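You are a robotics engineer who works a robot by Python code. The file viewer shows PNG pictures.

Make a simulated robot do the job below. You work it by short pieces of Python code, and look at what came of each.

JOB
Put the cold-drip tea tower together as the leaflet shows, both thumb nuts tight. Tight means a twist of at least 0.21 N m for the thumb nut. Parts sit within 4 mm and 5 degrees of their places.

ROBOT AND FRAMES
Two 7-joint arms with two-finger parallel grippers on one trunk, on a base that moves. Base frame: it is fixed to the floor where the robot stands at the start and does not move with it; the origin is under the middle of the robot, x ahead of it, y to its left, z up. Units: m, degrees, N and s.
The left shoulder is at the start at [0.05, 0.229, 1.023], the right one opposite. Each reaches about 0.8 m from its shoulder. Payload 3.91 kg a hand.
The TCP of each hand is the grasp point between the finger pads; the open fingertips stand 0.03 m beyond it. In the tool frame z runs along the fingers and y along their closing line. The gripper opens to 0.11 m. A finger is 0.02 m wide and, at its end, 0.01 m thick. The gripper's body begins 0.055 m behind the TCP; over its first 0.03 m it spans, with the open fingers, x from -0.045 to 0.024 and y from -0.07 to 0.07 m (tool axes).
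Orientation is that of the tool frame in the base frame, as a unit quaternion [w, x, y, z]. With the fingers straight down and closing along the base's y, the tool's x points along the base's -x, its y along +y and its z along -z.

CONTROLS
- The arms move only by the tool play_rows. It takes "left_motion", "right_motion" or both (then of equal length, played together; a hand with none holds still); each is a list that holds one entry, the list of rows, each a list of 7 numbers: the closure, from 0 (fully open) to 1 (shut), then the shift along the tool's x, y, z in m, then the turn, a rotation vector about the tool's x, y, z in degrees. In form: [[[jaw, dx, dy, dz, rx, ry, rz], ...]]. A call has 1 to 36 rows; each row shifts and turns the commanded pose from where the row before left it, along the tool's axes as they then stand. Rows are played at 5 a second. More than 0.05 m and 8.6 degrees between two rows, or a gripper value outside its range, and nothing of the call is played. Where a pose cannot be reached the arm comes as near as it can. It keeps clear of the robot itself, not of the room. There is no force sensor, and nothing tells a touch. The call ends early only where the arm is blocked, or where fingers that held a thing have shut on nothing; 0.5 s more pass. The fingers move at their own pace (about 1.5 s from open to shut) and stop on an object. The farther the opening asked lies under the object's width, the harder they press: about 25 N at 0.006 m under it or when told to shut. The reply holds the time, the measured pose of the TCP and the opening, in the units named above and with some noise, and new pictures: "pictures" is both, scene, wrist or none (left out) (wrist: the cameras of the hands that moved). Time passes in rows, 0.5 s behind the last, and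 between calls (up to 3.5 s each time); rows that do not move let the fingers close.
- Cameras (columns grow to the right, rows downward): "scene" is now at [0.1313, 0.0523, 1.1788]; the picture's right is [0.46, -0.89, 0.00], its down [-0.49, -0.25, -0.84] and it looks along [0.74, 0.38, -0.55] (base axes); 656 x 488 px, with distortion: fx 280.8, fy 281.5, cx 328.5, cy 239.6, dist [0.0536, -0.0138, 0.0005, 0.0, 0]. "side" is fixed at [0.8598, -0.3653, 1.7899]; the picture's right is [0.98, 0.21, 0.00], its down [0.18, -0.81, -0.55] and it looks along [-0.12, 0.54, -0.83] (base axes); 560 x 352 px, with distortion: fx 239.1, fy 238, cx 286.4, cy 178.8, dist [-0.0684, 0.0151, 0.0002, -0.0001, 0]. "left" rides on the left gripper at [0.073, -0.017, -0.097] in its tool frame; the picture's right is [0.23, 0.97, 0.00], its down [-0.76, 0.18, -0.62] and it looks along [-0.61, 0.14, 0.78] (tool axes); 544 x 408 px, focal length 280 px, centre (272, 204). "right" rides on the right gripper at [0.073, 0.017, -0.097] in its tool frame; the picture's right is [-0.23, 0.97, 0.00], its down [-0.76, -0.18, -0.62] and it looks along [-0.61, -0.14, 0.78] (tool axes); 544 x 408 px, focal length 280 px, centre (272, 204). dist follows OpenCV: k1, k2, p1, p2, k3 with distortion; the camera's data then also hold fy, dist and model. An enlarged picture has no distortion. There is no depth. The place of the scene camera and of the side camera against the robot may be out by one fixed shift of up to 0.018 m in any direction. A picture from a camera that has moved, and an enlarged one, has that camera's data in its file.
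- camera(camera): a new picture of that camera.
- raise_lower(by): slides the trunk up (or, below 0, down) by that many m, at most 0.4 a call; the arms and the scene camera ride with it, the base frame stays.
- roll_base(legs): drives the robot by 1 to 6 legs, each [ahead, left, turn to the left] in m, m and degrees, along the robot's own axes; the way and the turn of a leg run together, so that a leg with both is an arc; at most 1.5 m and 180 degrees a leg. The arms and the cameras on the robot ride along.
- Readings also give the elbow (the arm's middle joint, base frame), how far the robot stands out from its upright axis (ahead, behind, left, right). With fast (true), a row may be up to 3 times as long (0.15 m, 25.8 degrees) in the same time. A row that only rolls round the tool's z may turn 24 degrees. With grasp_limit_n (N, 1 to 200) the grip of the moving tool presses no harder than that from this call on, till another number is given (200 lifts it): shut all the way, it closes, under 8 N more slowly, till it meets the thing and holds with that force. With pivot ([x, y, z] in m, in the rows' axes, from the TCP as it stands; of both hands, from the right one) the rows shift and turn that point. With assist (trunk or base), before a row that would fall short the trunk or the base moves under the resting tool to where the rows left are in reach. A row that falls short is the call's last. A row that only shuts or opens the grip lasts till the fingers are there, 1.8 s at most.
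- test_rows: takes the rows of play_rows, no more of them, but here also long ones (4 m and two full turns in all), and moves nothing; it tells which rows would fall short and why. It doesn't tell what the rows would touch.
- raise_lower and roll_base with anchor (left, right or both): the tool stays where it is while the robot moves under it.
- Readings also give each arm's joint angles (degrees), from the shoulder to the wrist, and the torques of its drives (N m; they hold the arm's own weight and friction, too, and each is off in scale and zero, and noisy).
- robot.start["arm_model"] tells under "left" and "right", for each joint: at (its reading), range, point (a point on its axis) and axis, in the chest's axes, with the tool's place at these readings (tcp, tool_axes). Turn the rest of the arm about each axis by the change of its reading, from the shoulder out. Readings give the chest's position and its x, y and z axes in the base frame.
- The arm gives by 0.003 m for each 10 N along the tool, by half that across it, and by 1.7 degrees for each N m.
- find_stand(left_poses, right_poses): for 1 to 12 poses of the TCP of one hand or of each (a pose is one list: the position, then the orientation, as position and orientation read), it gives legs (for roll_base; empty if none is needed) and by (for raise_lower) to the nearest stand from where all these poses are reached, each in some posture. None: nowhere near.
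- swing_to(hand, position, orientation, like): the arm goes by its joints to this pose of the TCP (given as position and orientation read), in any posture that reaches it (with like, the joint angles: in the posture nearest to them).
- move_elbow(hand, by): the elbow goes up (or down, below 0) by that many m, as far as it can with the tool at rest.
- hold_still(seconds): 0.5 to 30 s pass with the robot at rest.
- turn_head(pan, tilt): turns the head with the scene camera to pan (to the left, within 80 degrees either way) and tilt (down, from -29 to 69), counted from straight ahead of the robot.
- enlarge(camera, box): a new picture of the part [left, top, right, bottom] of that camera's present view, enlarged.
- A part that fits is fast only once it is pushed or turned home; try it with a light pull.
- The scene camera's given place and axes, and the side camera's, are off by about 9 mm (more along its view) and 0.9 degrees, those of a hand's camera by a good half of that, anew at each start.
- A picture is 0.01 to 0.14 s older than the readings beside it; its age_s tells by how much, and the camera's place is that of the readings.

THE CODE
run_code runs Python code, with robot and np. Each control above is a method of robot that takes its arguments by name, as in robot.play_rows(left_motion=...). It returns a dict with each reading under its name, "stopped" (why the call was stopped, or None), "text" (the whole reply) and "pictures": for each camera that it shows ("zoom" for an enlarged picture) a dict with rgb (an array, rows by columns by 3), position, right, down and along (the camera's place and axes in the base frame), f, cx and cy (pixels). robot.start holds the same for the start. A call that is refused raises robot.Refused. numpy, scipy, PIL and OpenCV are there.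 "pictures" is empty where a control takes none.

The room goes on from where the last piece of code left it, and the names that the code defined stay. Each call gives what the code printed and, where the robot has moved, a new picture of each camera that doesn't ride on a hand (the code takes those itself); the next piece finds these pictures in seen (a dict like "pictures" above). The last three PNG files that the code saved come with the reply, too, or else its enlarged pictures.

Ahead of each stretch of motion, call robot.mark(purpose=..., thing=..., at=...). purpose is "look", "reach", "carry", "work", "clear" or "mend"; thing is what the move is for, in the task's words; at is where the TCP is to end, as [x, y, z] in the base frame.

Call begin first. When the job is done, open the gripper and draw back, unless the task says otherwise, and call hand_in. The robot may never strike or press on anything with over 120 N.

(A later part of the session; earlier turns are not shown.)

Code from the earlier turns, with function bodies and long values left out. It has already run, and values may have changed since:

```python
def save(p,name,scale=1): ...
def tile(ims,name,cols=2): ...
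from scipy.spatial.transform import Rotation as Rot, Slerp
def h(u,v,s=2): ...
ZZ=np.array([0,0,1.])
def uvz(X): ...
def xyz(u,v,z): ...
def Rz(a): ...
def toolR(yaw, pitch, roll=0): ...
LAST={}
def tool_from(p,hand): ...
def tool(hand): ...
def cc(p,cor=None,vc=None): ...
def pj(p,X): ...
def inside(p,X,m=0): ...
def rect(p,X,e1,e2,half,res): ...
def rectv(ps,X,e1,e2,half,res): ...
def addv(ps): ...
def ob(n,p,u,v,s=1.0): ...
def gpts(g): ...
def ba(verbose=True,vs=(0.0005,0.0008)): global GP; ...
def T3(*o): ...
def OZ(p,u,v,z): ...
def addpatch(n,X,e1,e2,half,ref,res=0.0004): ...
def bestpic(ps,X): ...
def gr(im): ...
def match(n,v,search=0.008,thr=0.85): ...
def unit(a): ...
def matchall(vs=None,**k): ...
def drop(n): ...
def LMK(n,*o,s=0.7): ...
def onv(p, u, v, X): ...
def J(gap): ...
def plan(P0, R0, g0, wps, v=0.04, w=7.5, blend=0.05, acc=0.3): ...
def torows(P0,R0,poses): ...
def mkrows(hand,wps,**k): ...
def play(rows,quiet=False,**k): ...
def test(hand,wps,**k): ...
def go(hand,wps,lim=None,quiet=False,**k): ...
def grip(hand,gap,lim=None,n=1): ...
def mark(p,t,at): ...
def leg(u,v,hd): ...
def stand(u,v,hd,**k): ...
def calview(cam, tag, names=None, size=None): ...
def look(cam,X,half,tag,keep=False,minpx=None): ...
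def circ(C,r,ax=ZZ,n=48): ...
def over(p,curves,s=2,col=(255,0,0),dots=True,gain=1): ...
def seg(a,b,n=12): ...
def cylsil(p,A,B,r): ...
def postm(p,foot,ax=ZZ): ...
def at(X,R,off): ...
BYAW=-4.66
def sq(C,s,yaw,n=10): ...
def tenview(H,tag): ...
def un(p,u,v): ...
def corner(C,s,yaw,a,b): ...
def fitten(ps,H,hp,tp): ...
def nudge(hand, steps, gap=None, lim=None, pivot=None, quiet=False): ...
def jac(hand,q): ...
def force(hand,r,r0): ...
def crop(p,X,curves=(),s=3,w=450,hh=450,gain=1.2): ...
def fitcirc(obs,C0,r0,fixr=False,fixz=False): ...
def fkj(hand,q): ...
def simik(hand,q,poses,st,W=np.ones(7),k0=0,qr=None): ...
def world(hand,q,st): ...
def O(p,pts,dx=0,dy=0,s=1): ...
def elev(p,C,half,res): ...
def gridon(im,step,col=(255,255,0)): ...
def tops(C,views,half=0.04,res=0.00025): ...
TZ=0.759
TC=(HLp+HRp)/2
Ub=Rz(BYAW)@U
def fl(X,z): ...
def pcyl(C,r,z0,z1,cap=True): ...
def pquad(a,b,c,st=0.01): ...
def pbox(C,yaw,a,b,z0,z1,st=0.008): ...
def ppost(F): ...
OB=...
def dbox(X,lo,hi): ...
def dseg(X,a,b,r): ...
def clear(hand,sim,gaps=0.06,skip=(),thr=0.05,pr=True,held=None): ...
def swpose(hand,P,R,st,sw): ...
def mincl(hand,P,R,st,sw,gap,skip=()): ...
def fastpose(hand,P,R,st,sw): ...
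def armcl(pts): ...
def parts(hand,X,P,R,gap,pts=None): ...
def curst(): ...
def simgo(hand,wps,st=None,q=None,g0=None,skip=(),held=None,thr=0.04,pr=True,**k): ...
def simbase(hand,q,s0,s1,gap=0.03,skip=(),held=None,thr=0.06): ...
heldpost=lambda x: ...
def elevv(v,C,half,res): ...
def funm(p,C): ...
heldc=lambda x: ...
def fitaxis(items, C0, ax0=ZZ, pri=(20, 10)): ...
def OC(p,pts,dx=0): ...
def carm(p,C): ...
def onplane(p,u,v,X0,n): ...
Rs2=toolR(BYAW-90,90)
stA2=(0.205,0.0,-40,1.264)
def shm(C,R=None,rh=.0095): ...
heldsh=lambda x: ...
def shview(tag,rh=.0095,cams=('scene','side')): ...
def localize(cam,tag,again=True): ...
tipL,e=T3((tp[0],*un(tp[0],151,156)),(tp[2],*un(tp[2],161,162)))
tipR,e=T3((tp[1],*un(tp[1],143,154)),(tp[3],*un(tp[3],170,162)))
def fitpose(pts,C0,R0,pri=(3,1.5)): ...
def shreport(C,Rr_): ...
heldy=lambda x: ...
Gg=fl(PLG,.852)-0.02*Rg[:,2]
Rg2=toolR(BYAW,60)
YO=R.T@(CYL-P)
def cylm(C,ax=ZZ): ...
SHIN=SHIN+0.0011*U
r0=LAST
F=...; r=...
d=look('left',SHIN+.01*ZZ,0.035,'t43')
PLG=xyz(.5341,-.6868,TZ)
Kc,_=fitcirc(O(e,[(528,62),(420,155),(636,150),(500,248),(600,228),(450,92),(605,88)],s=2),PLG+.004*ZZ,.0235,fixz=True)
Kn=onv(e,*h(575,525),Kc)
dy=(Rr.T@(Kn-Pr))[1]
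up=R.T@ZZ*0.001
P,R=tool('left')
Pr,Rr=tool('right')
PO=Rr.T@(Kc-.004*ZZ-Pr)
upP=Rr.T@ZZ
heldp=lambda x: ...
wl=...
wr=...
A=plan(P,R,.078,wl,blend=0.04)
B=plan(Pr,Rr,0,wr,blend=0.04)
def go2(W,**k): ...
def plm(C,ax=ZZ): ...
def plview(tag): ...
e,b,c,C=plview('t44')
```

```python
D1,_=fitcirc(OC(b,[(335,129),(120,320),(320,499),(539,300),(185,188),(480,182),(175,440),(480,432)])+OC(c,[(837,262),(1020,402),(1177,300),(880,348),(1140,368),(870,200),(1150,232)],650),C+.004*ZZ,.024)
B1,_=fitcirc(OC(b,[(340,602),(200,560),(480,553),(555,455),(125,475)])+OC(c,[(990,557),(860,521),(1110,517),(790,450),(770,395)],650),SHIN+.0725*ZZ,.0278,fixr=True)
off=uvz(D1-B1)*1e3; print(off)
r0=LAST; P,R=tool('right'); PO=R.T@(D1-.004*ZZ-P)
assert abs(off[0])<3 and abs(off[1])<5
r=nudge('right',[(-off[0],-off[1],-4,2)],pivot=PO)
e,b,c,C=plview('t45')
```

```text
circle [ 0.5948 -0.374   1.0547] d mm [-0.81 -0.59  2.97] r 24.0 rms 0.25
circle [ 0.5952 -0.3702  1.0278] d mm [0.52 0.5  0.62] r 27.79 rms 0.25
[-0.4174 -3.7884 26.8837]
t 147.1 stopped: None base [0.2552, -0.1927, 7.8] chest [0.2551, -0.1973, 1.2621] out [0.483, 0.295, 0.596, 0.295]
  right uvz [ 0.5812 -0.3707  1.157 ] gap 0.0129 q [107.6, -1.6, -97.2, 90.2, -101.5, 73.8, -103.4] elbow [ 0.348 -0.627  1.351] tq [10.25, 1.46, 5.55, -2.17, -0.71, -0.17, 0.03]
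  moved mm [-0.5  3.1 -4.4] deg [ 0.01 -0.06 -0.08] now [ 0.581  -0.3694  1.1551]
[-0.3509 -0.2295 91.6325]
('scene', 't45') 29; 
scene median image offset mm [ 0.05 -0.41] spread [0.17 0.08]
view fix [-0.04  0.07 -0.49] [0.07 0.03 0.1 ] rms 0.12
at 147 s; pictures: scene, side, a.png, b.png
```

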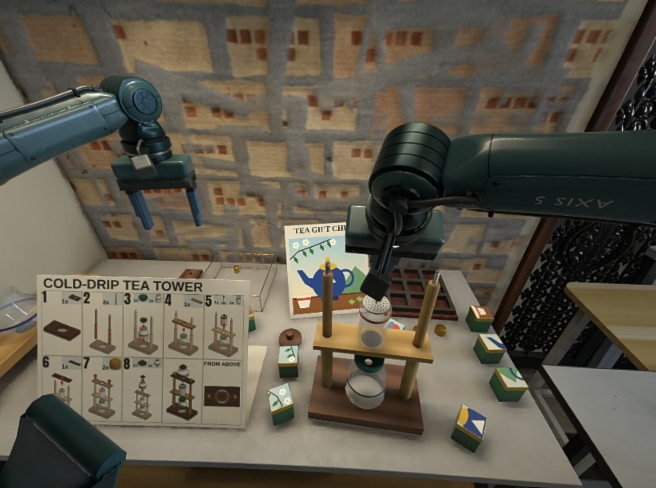

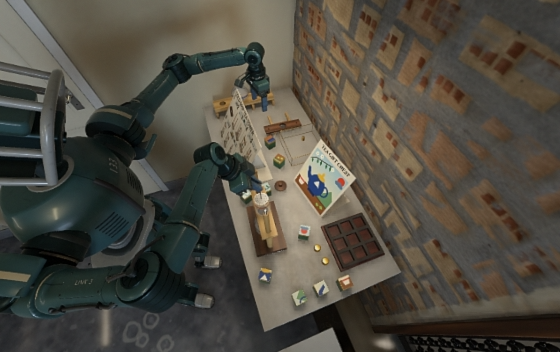

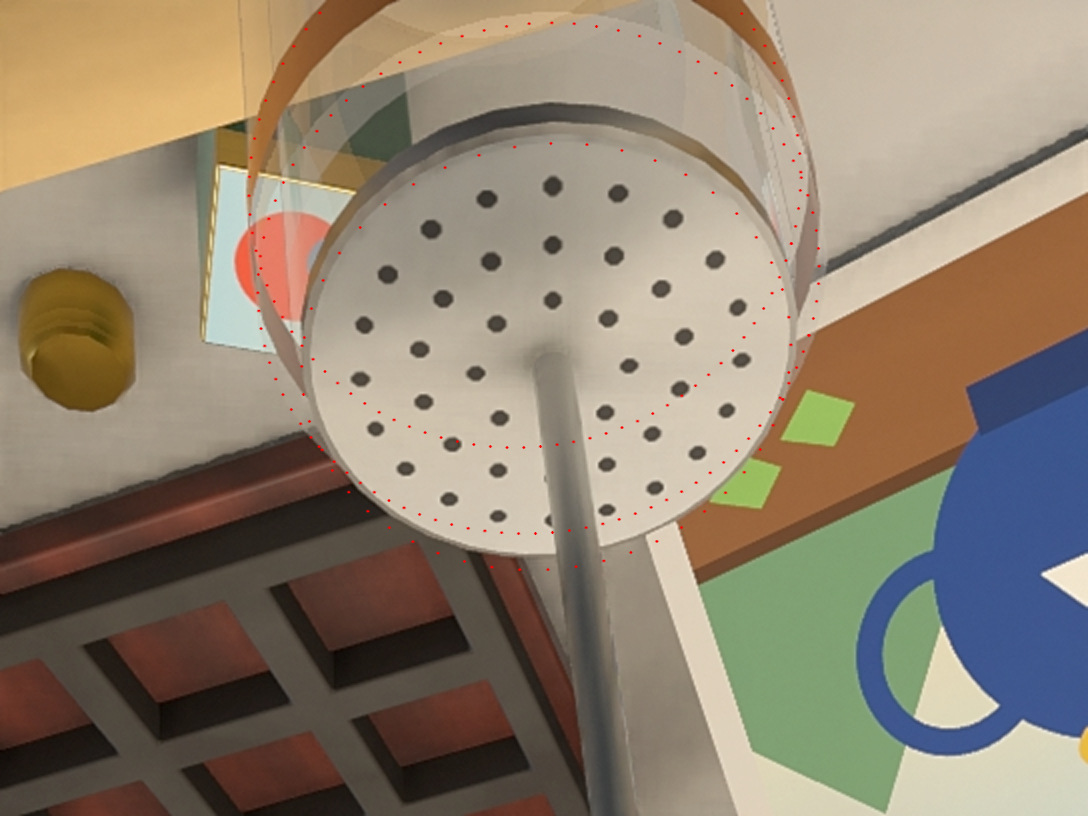

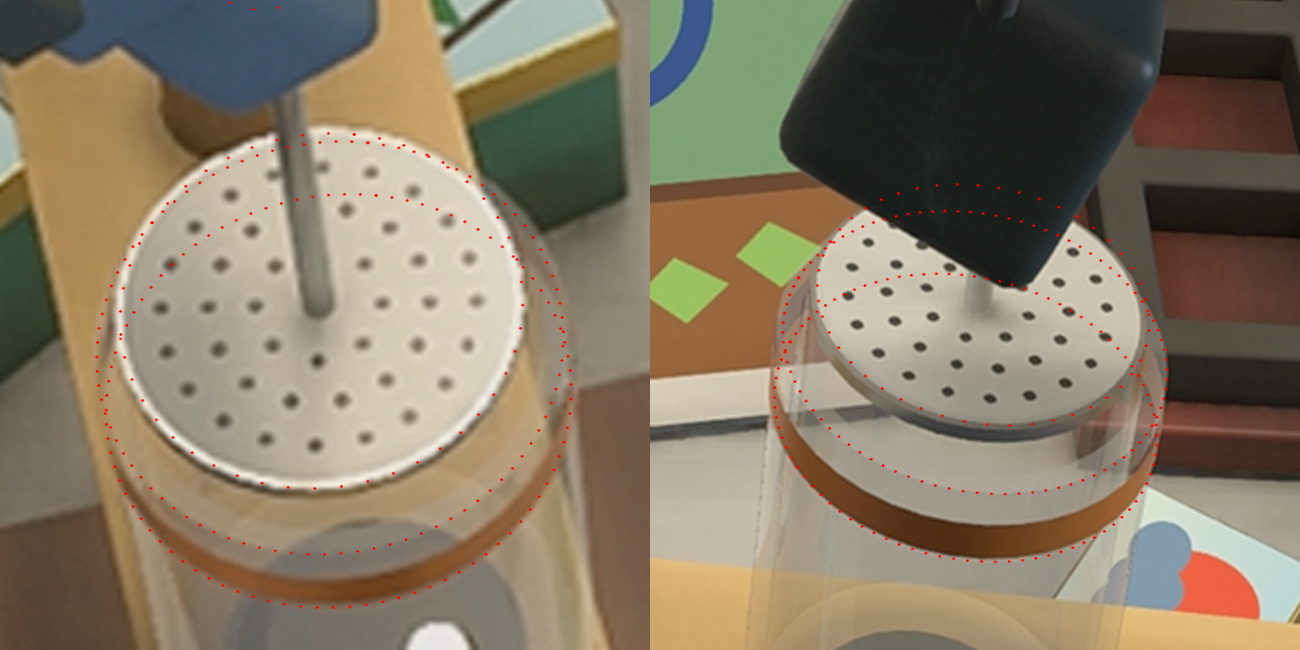

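```python
D1,_=fitcirc(OC(b,[(326,125),(113,314),(311,492),(529,294),(177,184),(470,178),(167,433),(471,425)])+OC(c,[(809,290),(990,429),(1144,325),(850,374),(1108,395),(840,228),(1118,259)],650),C+.004*ZZ,.024)
off=uvz(D1-B1)*1e3; print(off)
P,R=tool('right'); PO=R.T@(D1-.004*ZZ-P); r0=LAST
r=nudge('right',[(-off[0],-off[1],-2,1),(0,0,-9,4)],pivot=PO); force('right',r,r0)
e,b,c,C=plview('t46')
```

```text
circle [ 0.5945 -0.3701  1.0495] d mm [ 0.15  0.77 -0.85] r 23.95 rms 0.28
[-0.724   0.0429 21.6683]
t 148.6 stopped: None base [0.2552, -0.1927, 7.8] chest [0.2551, -0.1973, 1.2621] out [0.484, 0.295, 0.597, 0.295]
  right uvz [ 0.5813 -0.3688  1.1442] gap 0.0129 q [106.6, -1.9, -98.2, 90.3, -102.7, 73.0, -102.6] elbow [ 0.347 -0.624  1.349] tq [10.44, 1.56, 5.87, -1.75, -0.64, -0.08, 0.01]
  moved mm [  1.6   0.5 -12.5] deg [-0.03  0.05  0.01] now [ 0.5828 -0.3689  1.1426]
  hand pushes (N, uvz) [-2.  -0.7  1. ] twist [ 0.06 -0.13  0.06]
[ 1.4297  1.0372 78.2935]
('scene', 't46') 28; 
scene median image offset mm [ 0.1  -0.38] spread [0.15 0.07]
view fix [-0.06  0.06 -0.46] [0.15 0.06 0.07] rms 0.11
at 149 s; pictures: scene, side, a.png, b.png
```

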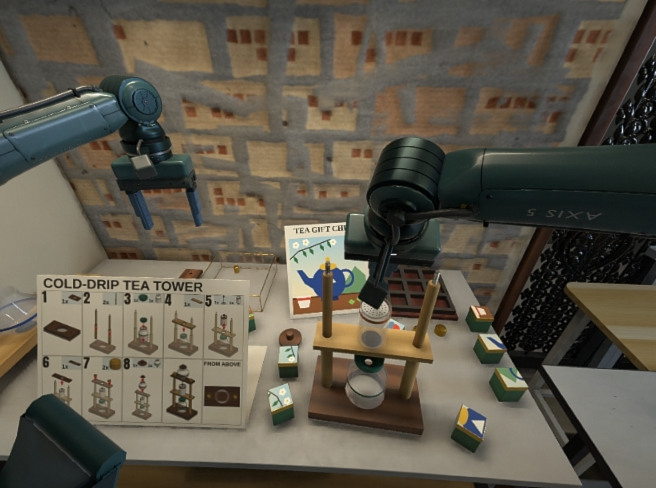

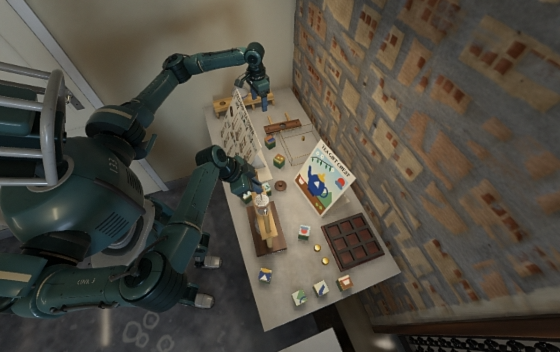

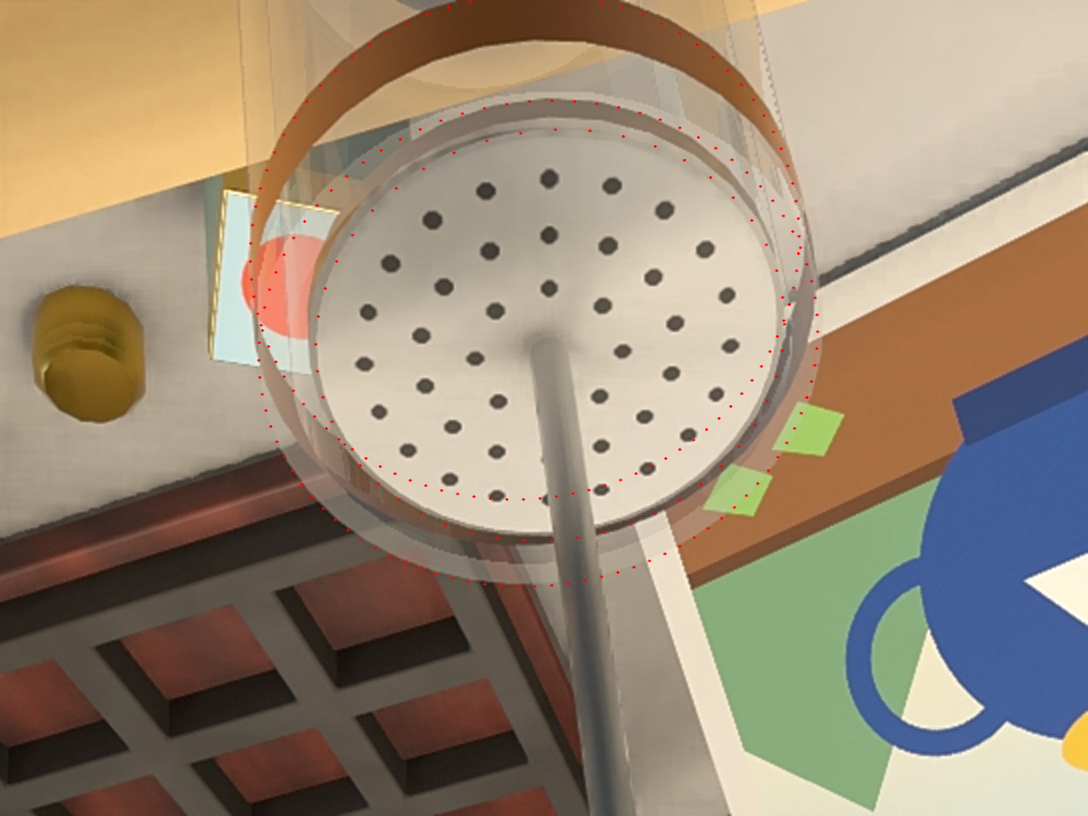

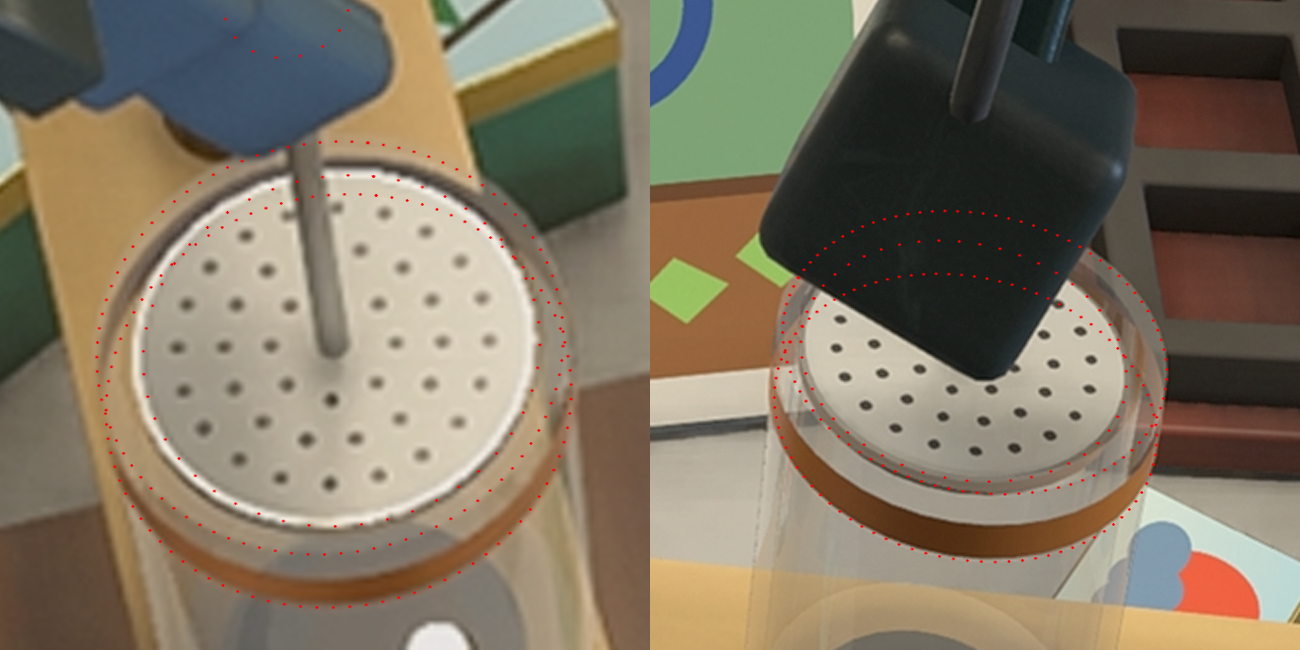

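```python
r0=LAST
r=nudge('right',[(0,0,-6,1),(0,0,-58,5),(0,0,-12,3)],pivot=PO); force('right',r,r0)
P,R=tool('right'); C=P+R@PO; print(uvz(C-SHIN)*1e3)
e=look('right',SHIN+.04*ZZ,0.07,'t47'); c=look('scene',SHIN+.01*ZZ,0.04,'t47')
save(over(e,plm(SHIN+.004*ZZ)+[circ(SHIN,.0275)],gain=1.2),'a.png'); save(over(c,plm(SHIN+.004*ZZ)+[circ(SHIN,.0275)],gain=1.2),'b.png')
```

```text
t 150.7 stopped: None base [0.2552, -0.1928, 7.8] chest [0.2548, -0.1976, 1.2622] out [0.484, 0.295, 0.596, 0.295]
  right uvz [ 0.5835 -0.369   1.0701] gap 0.0129 q [99.9, -3.5, -104.8, 90.4, -110.7, 68.0, -97.7] elbow [ 0.36  -0.62   1.313] tq [8.79, 0.23, 4.36, -0.33, -0.27, -0.32, 0.13]
  moved mm [ -0.6   0.5 -72.4] deg [-0.19 -0.1   0.1 ] now [ 0.582  -0.368   1.0702]
  hand pushes (N, uvz) [-2.6  1.2 -5.4] twist [ 0.06 -0.64 -0.06]
[0.8369 1.5127 5.9   ]
at 151 s; pictures: scene, side, a.png, b.png
```

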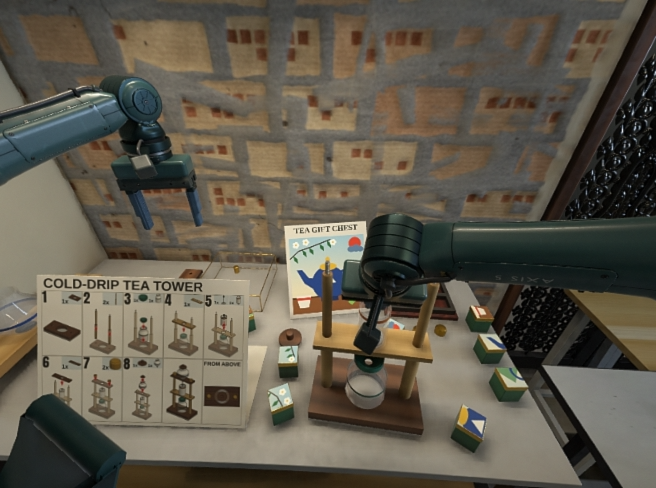

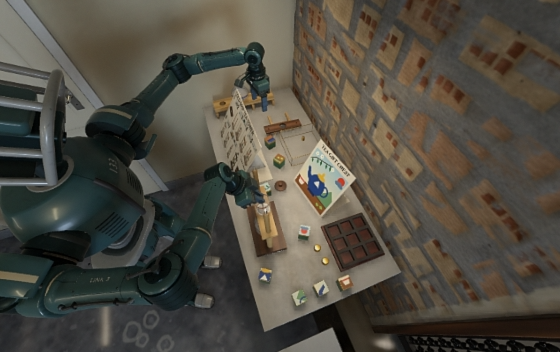

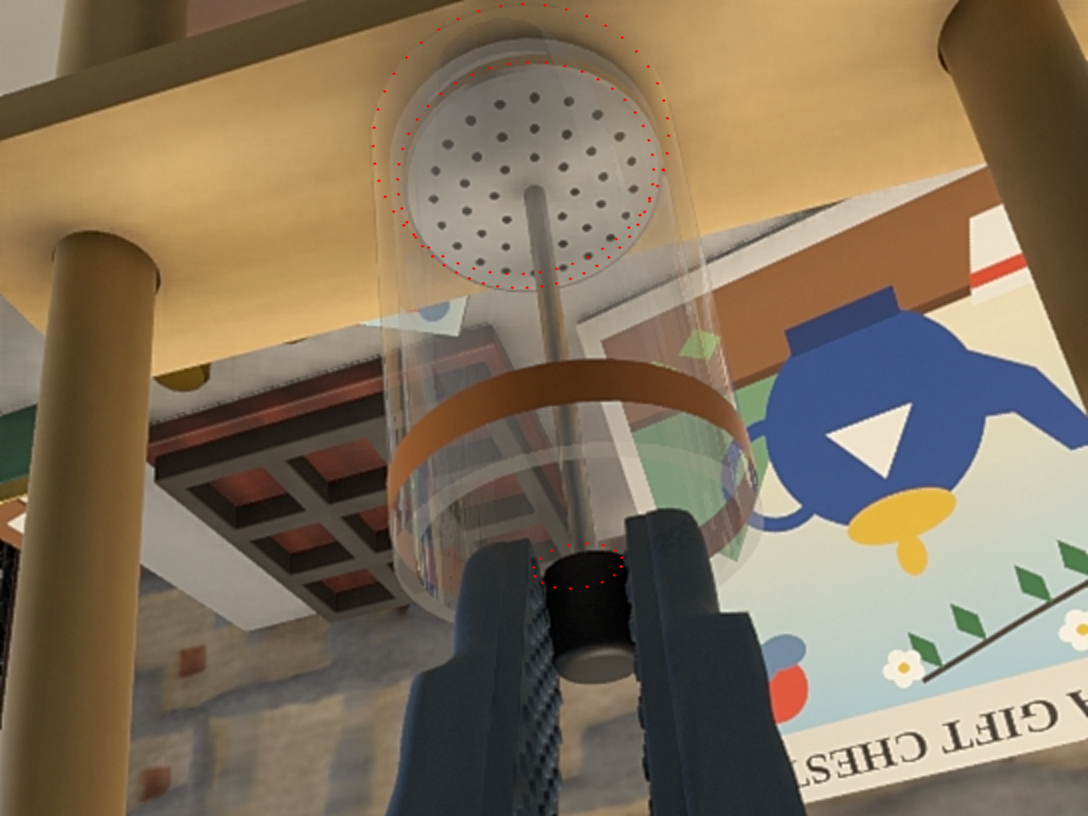

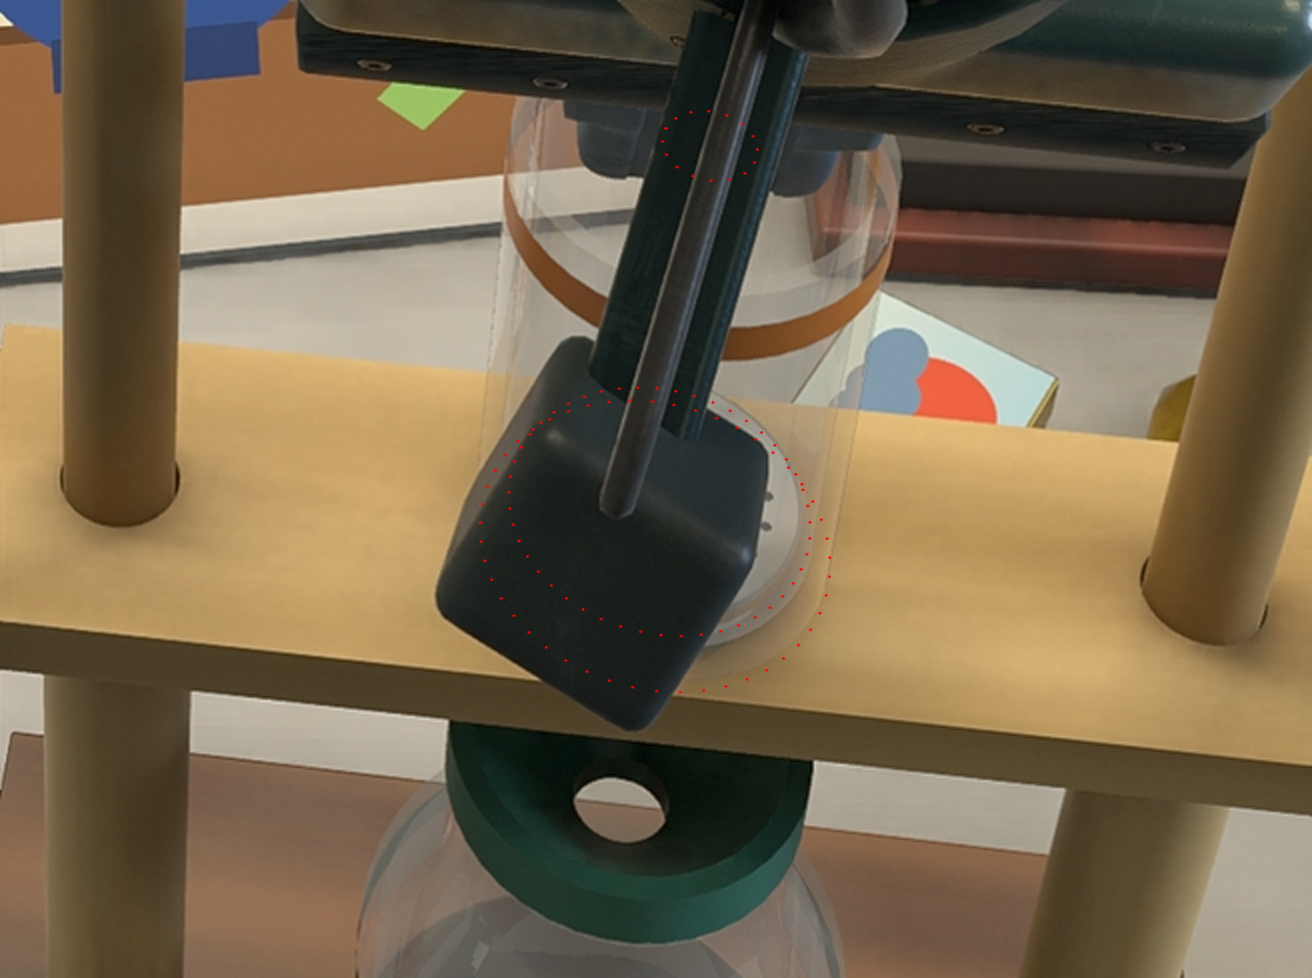

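```python
def simbase(hand,q,s0,s1,gap=0.03,skip=(),held=None,thr=0.06):
    o=[]; d=np.array([s1[0]-s0[0],s1[1]-s0[1],0]); th=s1[2]-s0[2]+1e-6; um=[]
    for t in np.linspace(0,1,25):
        dd=Rz(th*(t-1)/2)@d*np.sin(np.radians(th*t/2))/np.sin(np.radians(th/2)); st=(s0[0]+dd[0],s0[1]+dd[1],s0[2]+th*t,s0[3]); um.append(st[0]+0.15*np.cos(np.radians(st[2]))+0.15*abs(np.sin(np.radians(st[2]))))
        p,T,pts,_=fkj(hand,q); c=xyz(st[0],st[1],st[3]); Rc=Rz(st[2]+32); o.append((q,np.array([c+Rc@pts[i] for i in(1,3,5)]),c+Rc@p,Rc@T))
    print('  base move:',hand,'ends',uvz(o[-1][2]),'thigh to table mm',round((.462-max(um))*1e3)); clear(hand,o,gap,skip,thr,True,held); return o
P,R=tool('right'); st=curst()
PARK=xyz(st[0],st[1],1.10)+Rz(st[2]+32)@[0.39,-0.34,0]
wr=[(P+0.04*ZZ,R,0.019,0.015),(xyz(.47,-.375,1.135),toolR(BYAW,68),0.03),(PARK,toolR(-25,82),0.05)]
OB['cylIn']=np.r_[OB['cylIn'],pcyl(SHIN,.007,1.04,1.06)]
o=simgo('right',wr,g0=0.019,blend=0.03)
simbase('right',o[-1][0],st,stA2,0.05); simbase('left',LAST['left_joint angles'],st,stA2,0.078)
TOP=xyz(.8748,.1948,.7853); Rt=toolR(-2.5,90); Gt=fl(TOP,.8005)
w2=[(fl(Gt,0.98),Rt,0.075),(Gt+0.035*ZZ,Rt,0.075,0.025)]
simgo('left',w2+[(Gt,Rt,.075)],stA2)
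mark('clear','filter',PARK)
play({'right':[[1,*(R.T@ZZ*0.0012),0,0,0],[J(0.019),0,0,0,0,0,0]]})
go('right',wr,blend=0.03)
c=look('scene',SHIN+.05*ZZ,0.08,'t48'); save(over(c,plm(SHIN+.0045*ZZ)+cylm(SHIN)[:3],gain=1.2),'a.png')
mark('reach','top plate',Gt)
stand(*stA2[:3])
go('left',w2)
d=look('left',TOP,0.06,'t49'); save(over(d,shm(TOP,Rz(32-2.5),.005),gain=1.3),'b.png')
```

```text
q end [ 109.   78. -105.  121.  -91.   85. -136.] elbow [ 0.016 -0.838  1.284] margins [61. 20. 42. 13. 53. 30. 36.] min|q6| 68.0 err 0.0
  clearance mm [(2, 'finger', 'cylIn', 2), (27, 'body', 'postL', 0), (30, 'body', 'postR', 0)]
  base move: right ends [ 0.2852 -0.5111  1.1   ] thigh to table mm 46
  clearance mm []
  base move: left ends [0.8693 0.1436 1.1506] thigh to table mm 46
  clearance mm []
  q end [  60.   66. -106.   55.  107.  -48.   23.] elbow [0.662 0.274 1.187] margins [ 70.  63.  41.  53.  57.  13. 134.] min|q6| 48.0 err 0.0
  clearance mm [(8, 'finger', 'top', 31), (11, 'finger', 'table', 33)]
t 151.4 stopped: None base [0.2552, -0.1927, 7.8] chest [0.2551, -0.1974, 1.262] out [0.486, 0.295, 0.596, 0.295]
  right uvz [ 0.5837 -0.3683  1.0691] gap 0.0187 q [99.9, -3.6, -104.9, 90.2, -110.7, 67.9, -97.7] elbow [ 0.36  -0.62   1.313] tq [10.3, 1.04, 6.1, -0.92, -0.59, -0.07, 0.06]
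19 rows: every row is in reach
t 155.7 stopped: None base [0.2552, -0.1928, 7.8] chest [0.2546, -0.1975, 1.2627] out [0.468, 0.295, 0.597, 0.594]
  right uvz [ 0.3276 -0.7735  1.1005] gap 0.0487 q [106.6, 79.1, -103.1, 121.5, -90.9, 84.8, -136.6] elbow [ 0.013 -0.838  1.278] tq [5.92, -1.98, 5.31, 0.28, -0.21, 0.05, 0.08]
  at [ 0.3287 -0.7724  1.0994] err mm [-1.6 -1.  -0.6] deg [ 0.35 -0.24 -0.  ]
t 159.1 stopped: None base [0.1753, 0.1084, -8.1] chest [0.1725, 0.108, 1.2627] out [0.469, 0.295, 0.596, 0.594]
  left uvz [0.8683 0.1403 1.1508] gap 0.0783 q [99.9, 80.0, -87.4, 82.6, 90.1, -102.3, 38.5] elbow [0.64  0.325 1.276] tq [10.52, -0.54, 4.21, -0.89, -0.11, 0.03, 0.12]
  right uvz [ 0.2811 -0.5121  1.0986] gap 0.0487 q [106.5, 79.0, -103.1, 121.5, -91.0, 84.8, -136.5] elbow [-0.039 -0.485  1.28 ] tq [5.84, -1.9, 5.5, -0.16, -0.06, -0.06, 0.02]
stand [ 0.2061 -0.001 ] -40.1
14 rows: every row is in reach
t 162.2 stopped: None base [0.1753, 0.1087, -8.1] chest [0.1726, 0.1098, 1.2632] out [0.441, 0.295, 0.641, 0.594]
  left uvz [0.8753 0.195  0.8351] gap 0.0755 q [64.3, 70.6, -104.1, 62.0, 101.9, -52.4, 26.0] elbow [0.657 0.292 1.207] tq [10.0, 4.31, 2.56, -2.29, -0.08, 0.13, 0.11]
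  at [0.8758 0.1939 0.8353] err mm [ 1.  -0.9 -0.2] deg [ 0.09  0.17 -0.08]
at 162 s; pictures: scene, side, a.png, b.png
```

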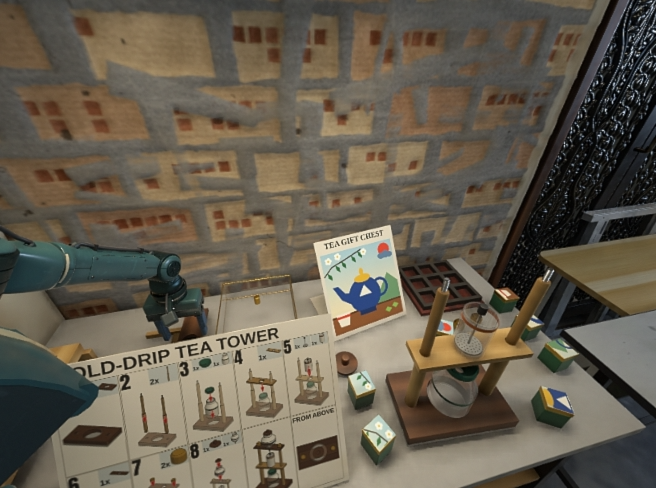

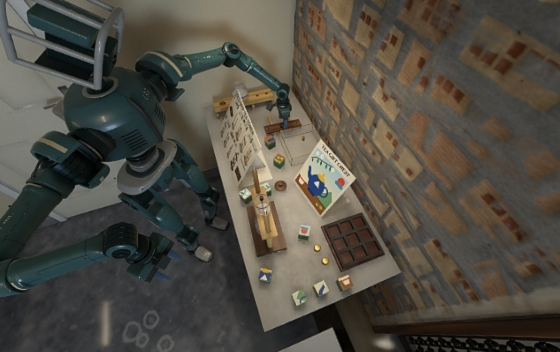

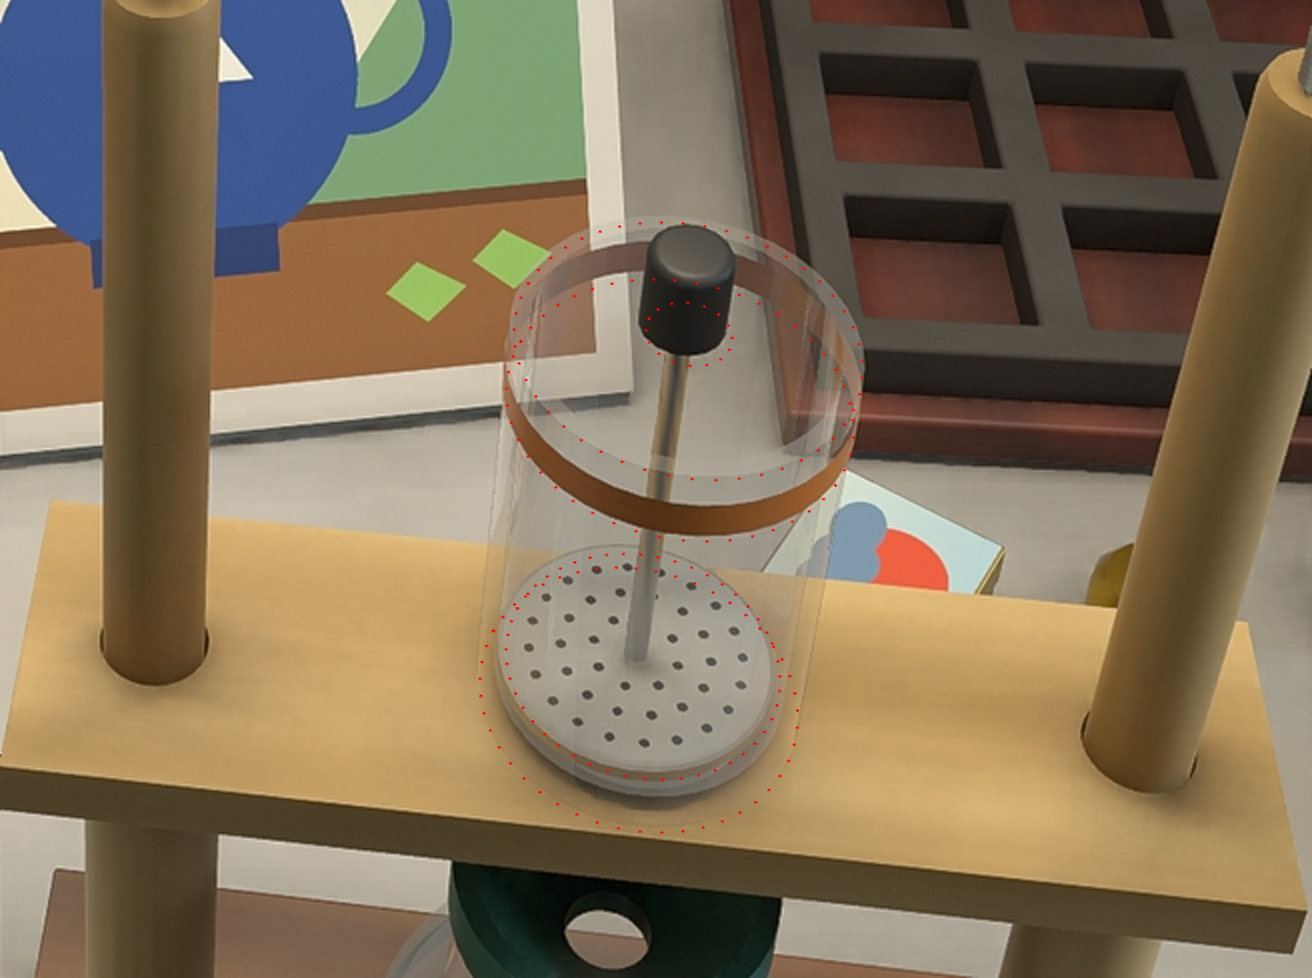

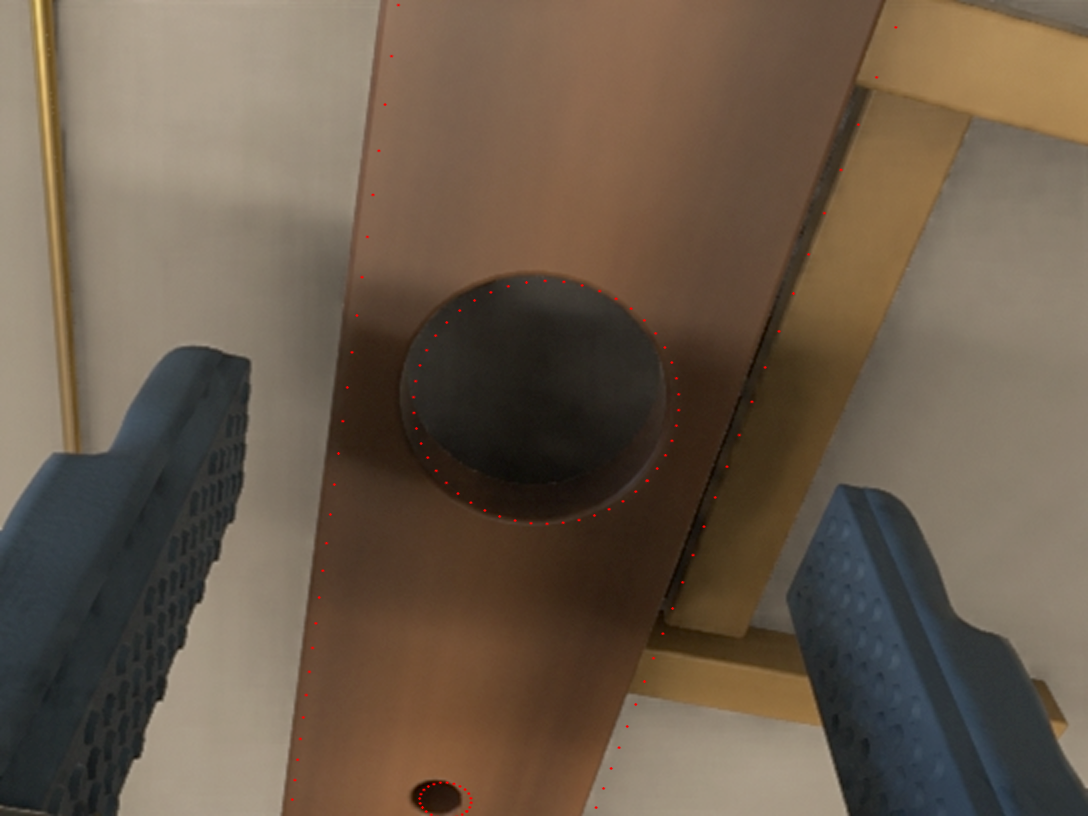

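```python
Cs,_=fitcirc(O(d,[(532,269),(399,400),(669,395),(535,524),(440,303),(625,301),(445,491),(632,485)],s=2),TOP,.0195,fixz=True)
localize('scene','t49')
tp=[look(c,X,0.02,'t49') for c in('scene','side') for X in(tipL,tipR)]
tile([crop(p,X,[circ(X,.003,n=12)],s=4,w=320,hh=320) for p,X in zip(tp,(tipL,tipR)*2)],'c.png',4)
Gt=fl(Cs,.8010)
go('left',[(Gt,Rt,0.072)],v=0.012)
grip('left',0.04,n=2)
P,R=tool('left'); SO=R.T@(Cs-P); print(SO); SO[1]=0; SR=Rt.T@Rz(32-2.5)
assert abs(LAST['left_finger_gap']-0.058)<0.004
OB.pop('top')
mark('carry','top plate',at(fl(TC,1.1177),Rs2,SO))
Rt2=toolR(BYAW-90+0.3,90); TM=(tipL+tipR)/2
w3=[(P+0.03*ZZ,R,0.04,0.012),(xyz(.87,.18,1.09),toolR(-8,90),0.04),(xyz(.76,-.07,1.20),toolR(-55,90),0.04),(at(fl(TM,1.185),Rt2,SO),Rt2,0.04),(at(fl(TM,1.150),Rt2,SO),Rt2,0.04,0.012)]
o3=simgo('left',[(a_,b_,.058) for a_,b_,*_ in w3],g0=.058,skip=('table',),held=heldsh,blend=0.06)
go('left',w3,blend=0.06)
localize('scene','t50'); ps=shview('t50',.005)
```

```text
circle [0.8743 0.193  0.7853] d mm [-0.51 -1.82  0.  ] r 20.09 rms 0.21
('scene', 't49') 26; 
scene median image offset mm [-1.24 -0.11] spread [0.35 0.18]
view fix [ 0.11 -0.83 -0.56] [-0.52 -0.1   0.04] rms 0.1
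7 rows: every row is in reach
t 164.0 stopped: None base [0.1753, 0.1086, -8.1] chest [0.1726, 0.1097, 1.2632] out [0.438, 0.295, 0.64, 0.594]
  left uvz [0.8727 0.195  0.8009] gap 0.0722 q [58.9, 66.6, -103.4, 56.6, 104.8, -48.3, 24.0] elbow [0.659 0.277 1.185] tq [10.41, 4.76, 2.6, -2.49, 0.04, 0.15, 0.08]
  at [0.8739 0.194  0.8014] err mm [-0.4  1.   0.4] deg [ 0.08 -0.12  0.36]
t 165.0 stopped: None base [0.1753, 0.1086, -8.1] chest [0.1726, 0.1097, 1.2632] out [0.438, 0.295, 0.639, 0.594]
  left uvz [0.8728 0.1948 0.8009] gap 0.057 q [58.9, 66.6, -103.4, 56.6, 104.8, -48.3, 24.0] elbow [0.659 0.277 1.185] tq [10.57, 5.53, 2.12, -2.61, -0.06, 0.05, 0.1]
[-0.0003 -0.0009  0.0161]
  q end [ 98.  -1. -85.  54.  94. -99.   2.] elbow [ 0.607 -0.074  1.31 ] margins [ 68.  21.  43.  47.  59.   9. 140.] min|q6| 48.0 err 0.0
  clearance mm [(8, 'held', 'postL', 81), (8, 'held', 'postR', 81), (28, 'held', 'tin8', 4)]
30 rows: every row is in reach
t 171.4 stopped: None base [0.1753, 0.1087, -8.1] chest [0.1731, 0.1085, 1.2632] out [0.592, 0.295, 0.295, 0.594]
  left uvz [ 0.5903 -0.3685  1.1674] gap 0.057 q [98.7, -0.5, -85.3, 56.2, 94.6, -98.5, 3.2] elbow [ 0.612 -0.072  1.311] tq [18.68, 1.39, 3.77, -1.33, -0.1, 0.06, 0.15]
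  at [ 0.5909 -0.3692  1.1662] err mm [-3.1  1.3  0.1] deg [-0.14 -0.09 -0.07]
('scene', 't50') 25; 
scene median image offset mm [-1.31  0.02] spread [0.29 0.18]
view fix [ 0.1  -1.02 -0.45] [-0.32 -0.05  0.05] rms 0.09
shelf - tower mm [ -2.7   1.1 357.4] z 1.1501
at 171 s; pictures: scene, side, c.png, a.png
```

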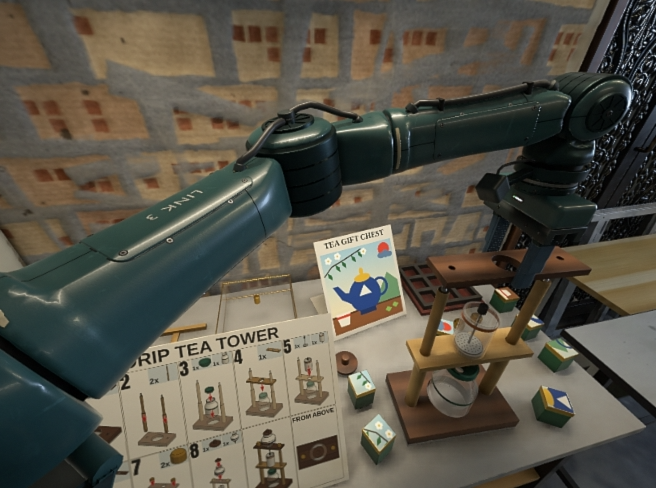

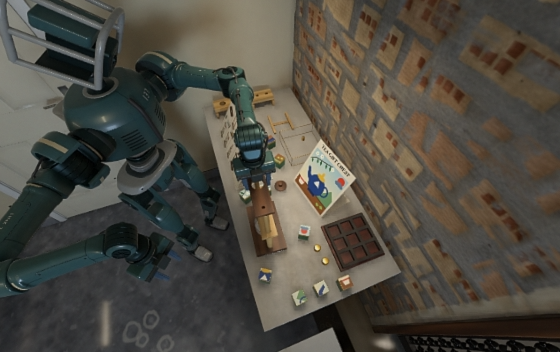

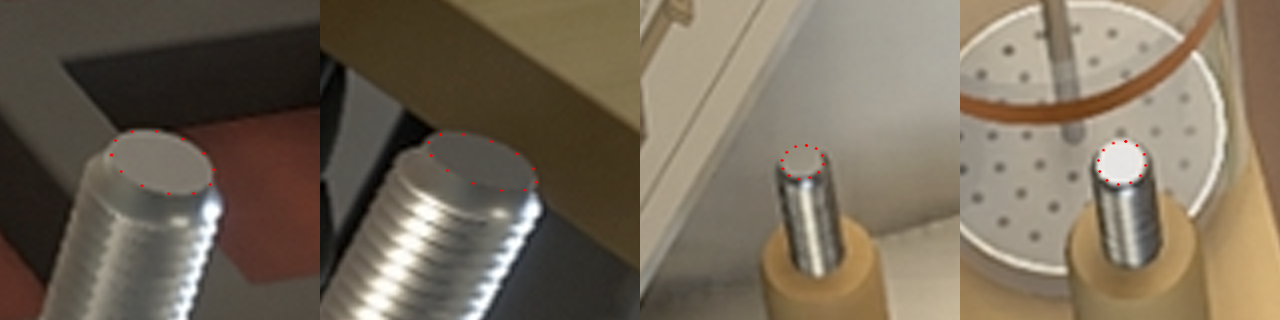

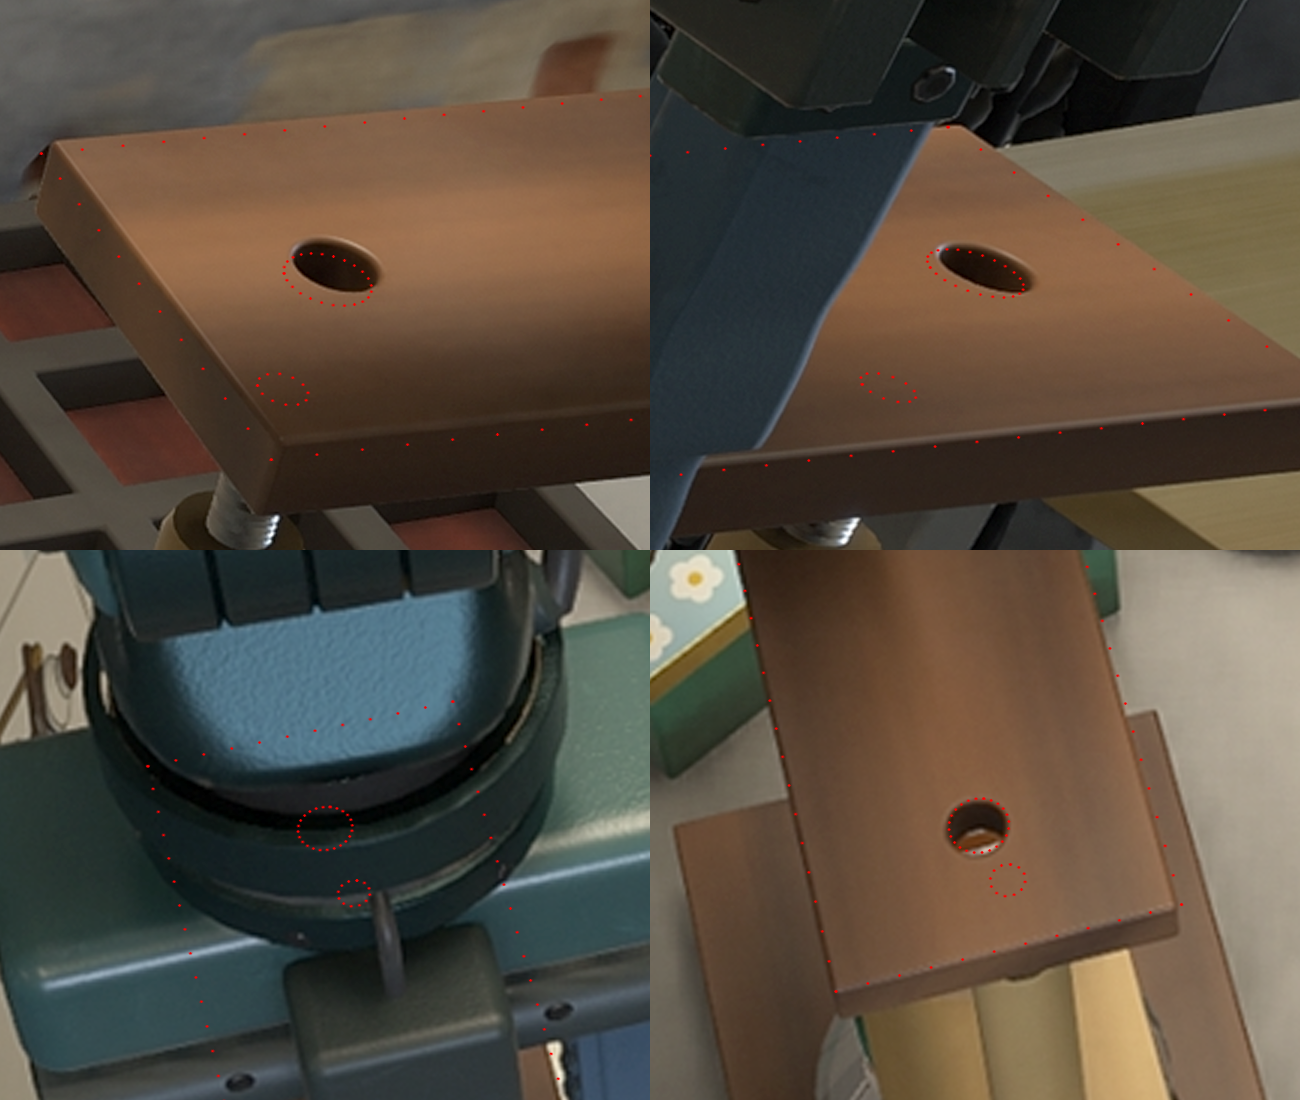

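```python
P,R=tool('left')
Cs,Rsf=fitpose([((-.085,0,0),ps[0],336,264),((-.108,.029,0),ps[0],52,139),((-.108,-.029,0),ps[0],278,441),((.085,0,0),ps[1],335,267),((.108,.029,0),ps[1],312,124),((.085,0,0),ps[3],327,277.5),((.108,-.029,0),ps[3],185,444),((.108,.029,0),ps[3],527,355)],P+R@SO,R@SR)
shreport(Cs,Rsf); SO=R.T@(Cs-P); SR=R.T@Rsf
def platefix(Cs,Rsf):
    e=-uvz(Cs-TM)*1e3; a=uvz(Rsf[:,0]); t=uvz(unit(tipR-tipL)); yaw=np.degrees(a[0]*t[1]-a[1]*t[0]); w=np.degrees(uvz(np.cross(Rsf[:,2],ZZ))); print('fix',e.round(2),w.round(2),round(yaw,2)); return e,(w[0],w[1],yaw)
e_,w_=platefix(Cs,Rsf); r0=LAST
r=nudge('left',[(e_[0],e_[1],e_[2]+15,3,w_)],pivot=SO)
localize('scene','t51'); ps=shview('t51',.005)
```

```text
d [-0.06 -0.88  1.42  0.3   0.12 -0.28] res [-0.  -0.  -1.2 -0.5  0.5  0.4  1.1  0.3 -0.9 -0.4 -0.1  0.  -0.7 -0.2  0.8  1.1]
L hole - tip mm [-2.7  0.3 22. ]
R hole - tip mm [-3.7  0.4 21.9]
up [ 0.03 -0.16]
fix [  3.19  -0.35 -21.93] [-0.16 -0.03  0.  ] 0.36
t 172.5 stopped: None base [0.1753, 0.1087, -8.1] chest [0.1726, 0.1088, 1.2639] out [0.595, 0.295, 0.295, 0.594]
  left uvz [ 0.593  -0.3683  1.1607] gap 0.057 q [98.3, -0.2, -86.4, 56.3, 94.9, -97.5, 2.9] elbow [ 0.61  -0.07   1.309] tq [17.95, 0.98, 3.62, -1.24, -0.11, 0.14, 0.14]
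  moved mm [ 3.7 -0.6 -6.7] deg [-0.05 -0.06  0.01] now [ 0.5946 -0.3698  1.1595]
('scene', 't51') 25; 
scene median image offset mm [-1.26 -0.03] spread [0.27 0.18]
view fix [ 0.06 -0.94 -0.43] [-0.37 -0.1   0.09] rms 0.11
shelf - tower mm [  0.9  -0.3 352.1] z 1.1448
at 172 s; pictures: scene, side, a.png
```

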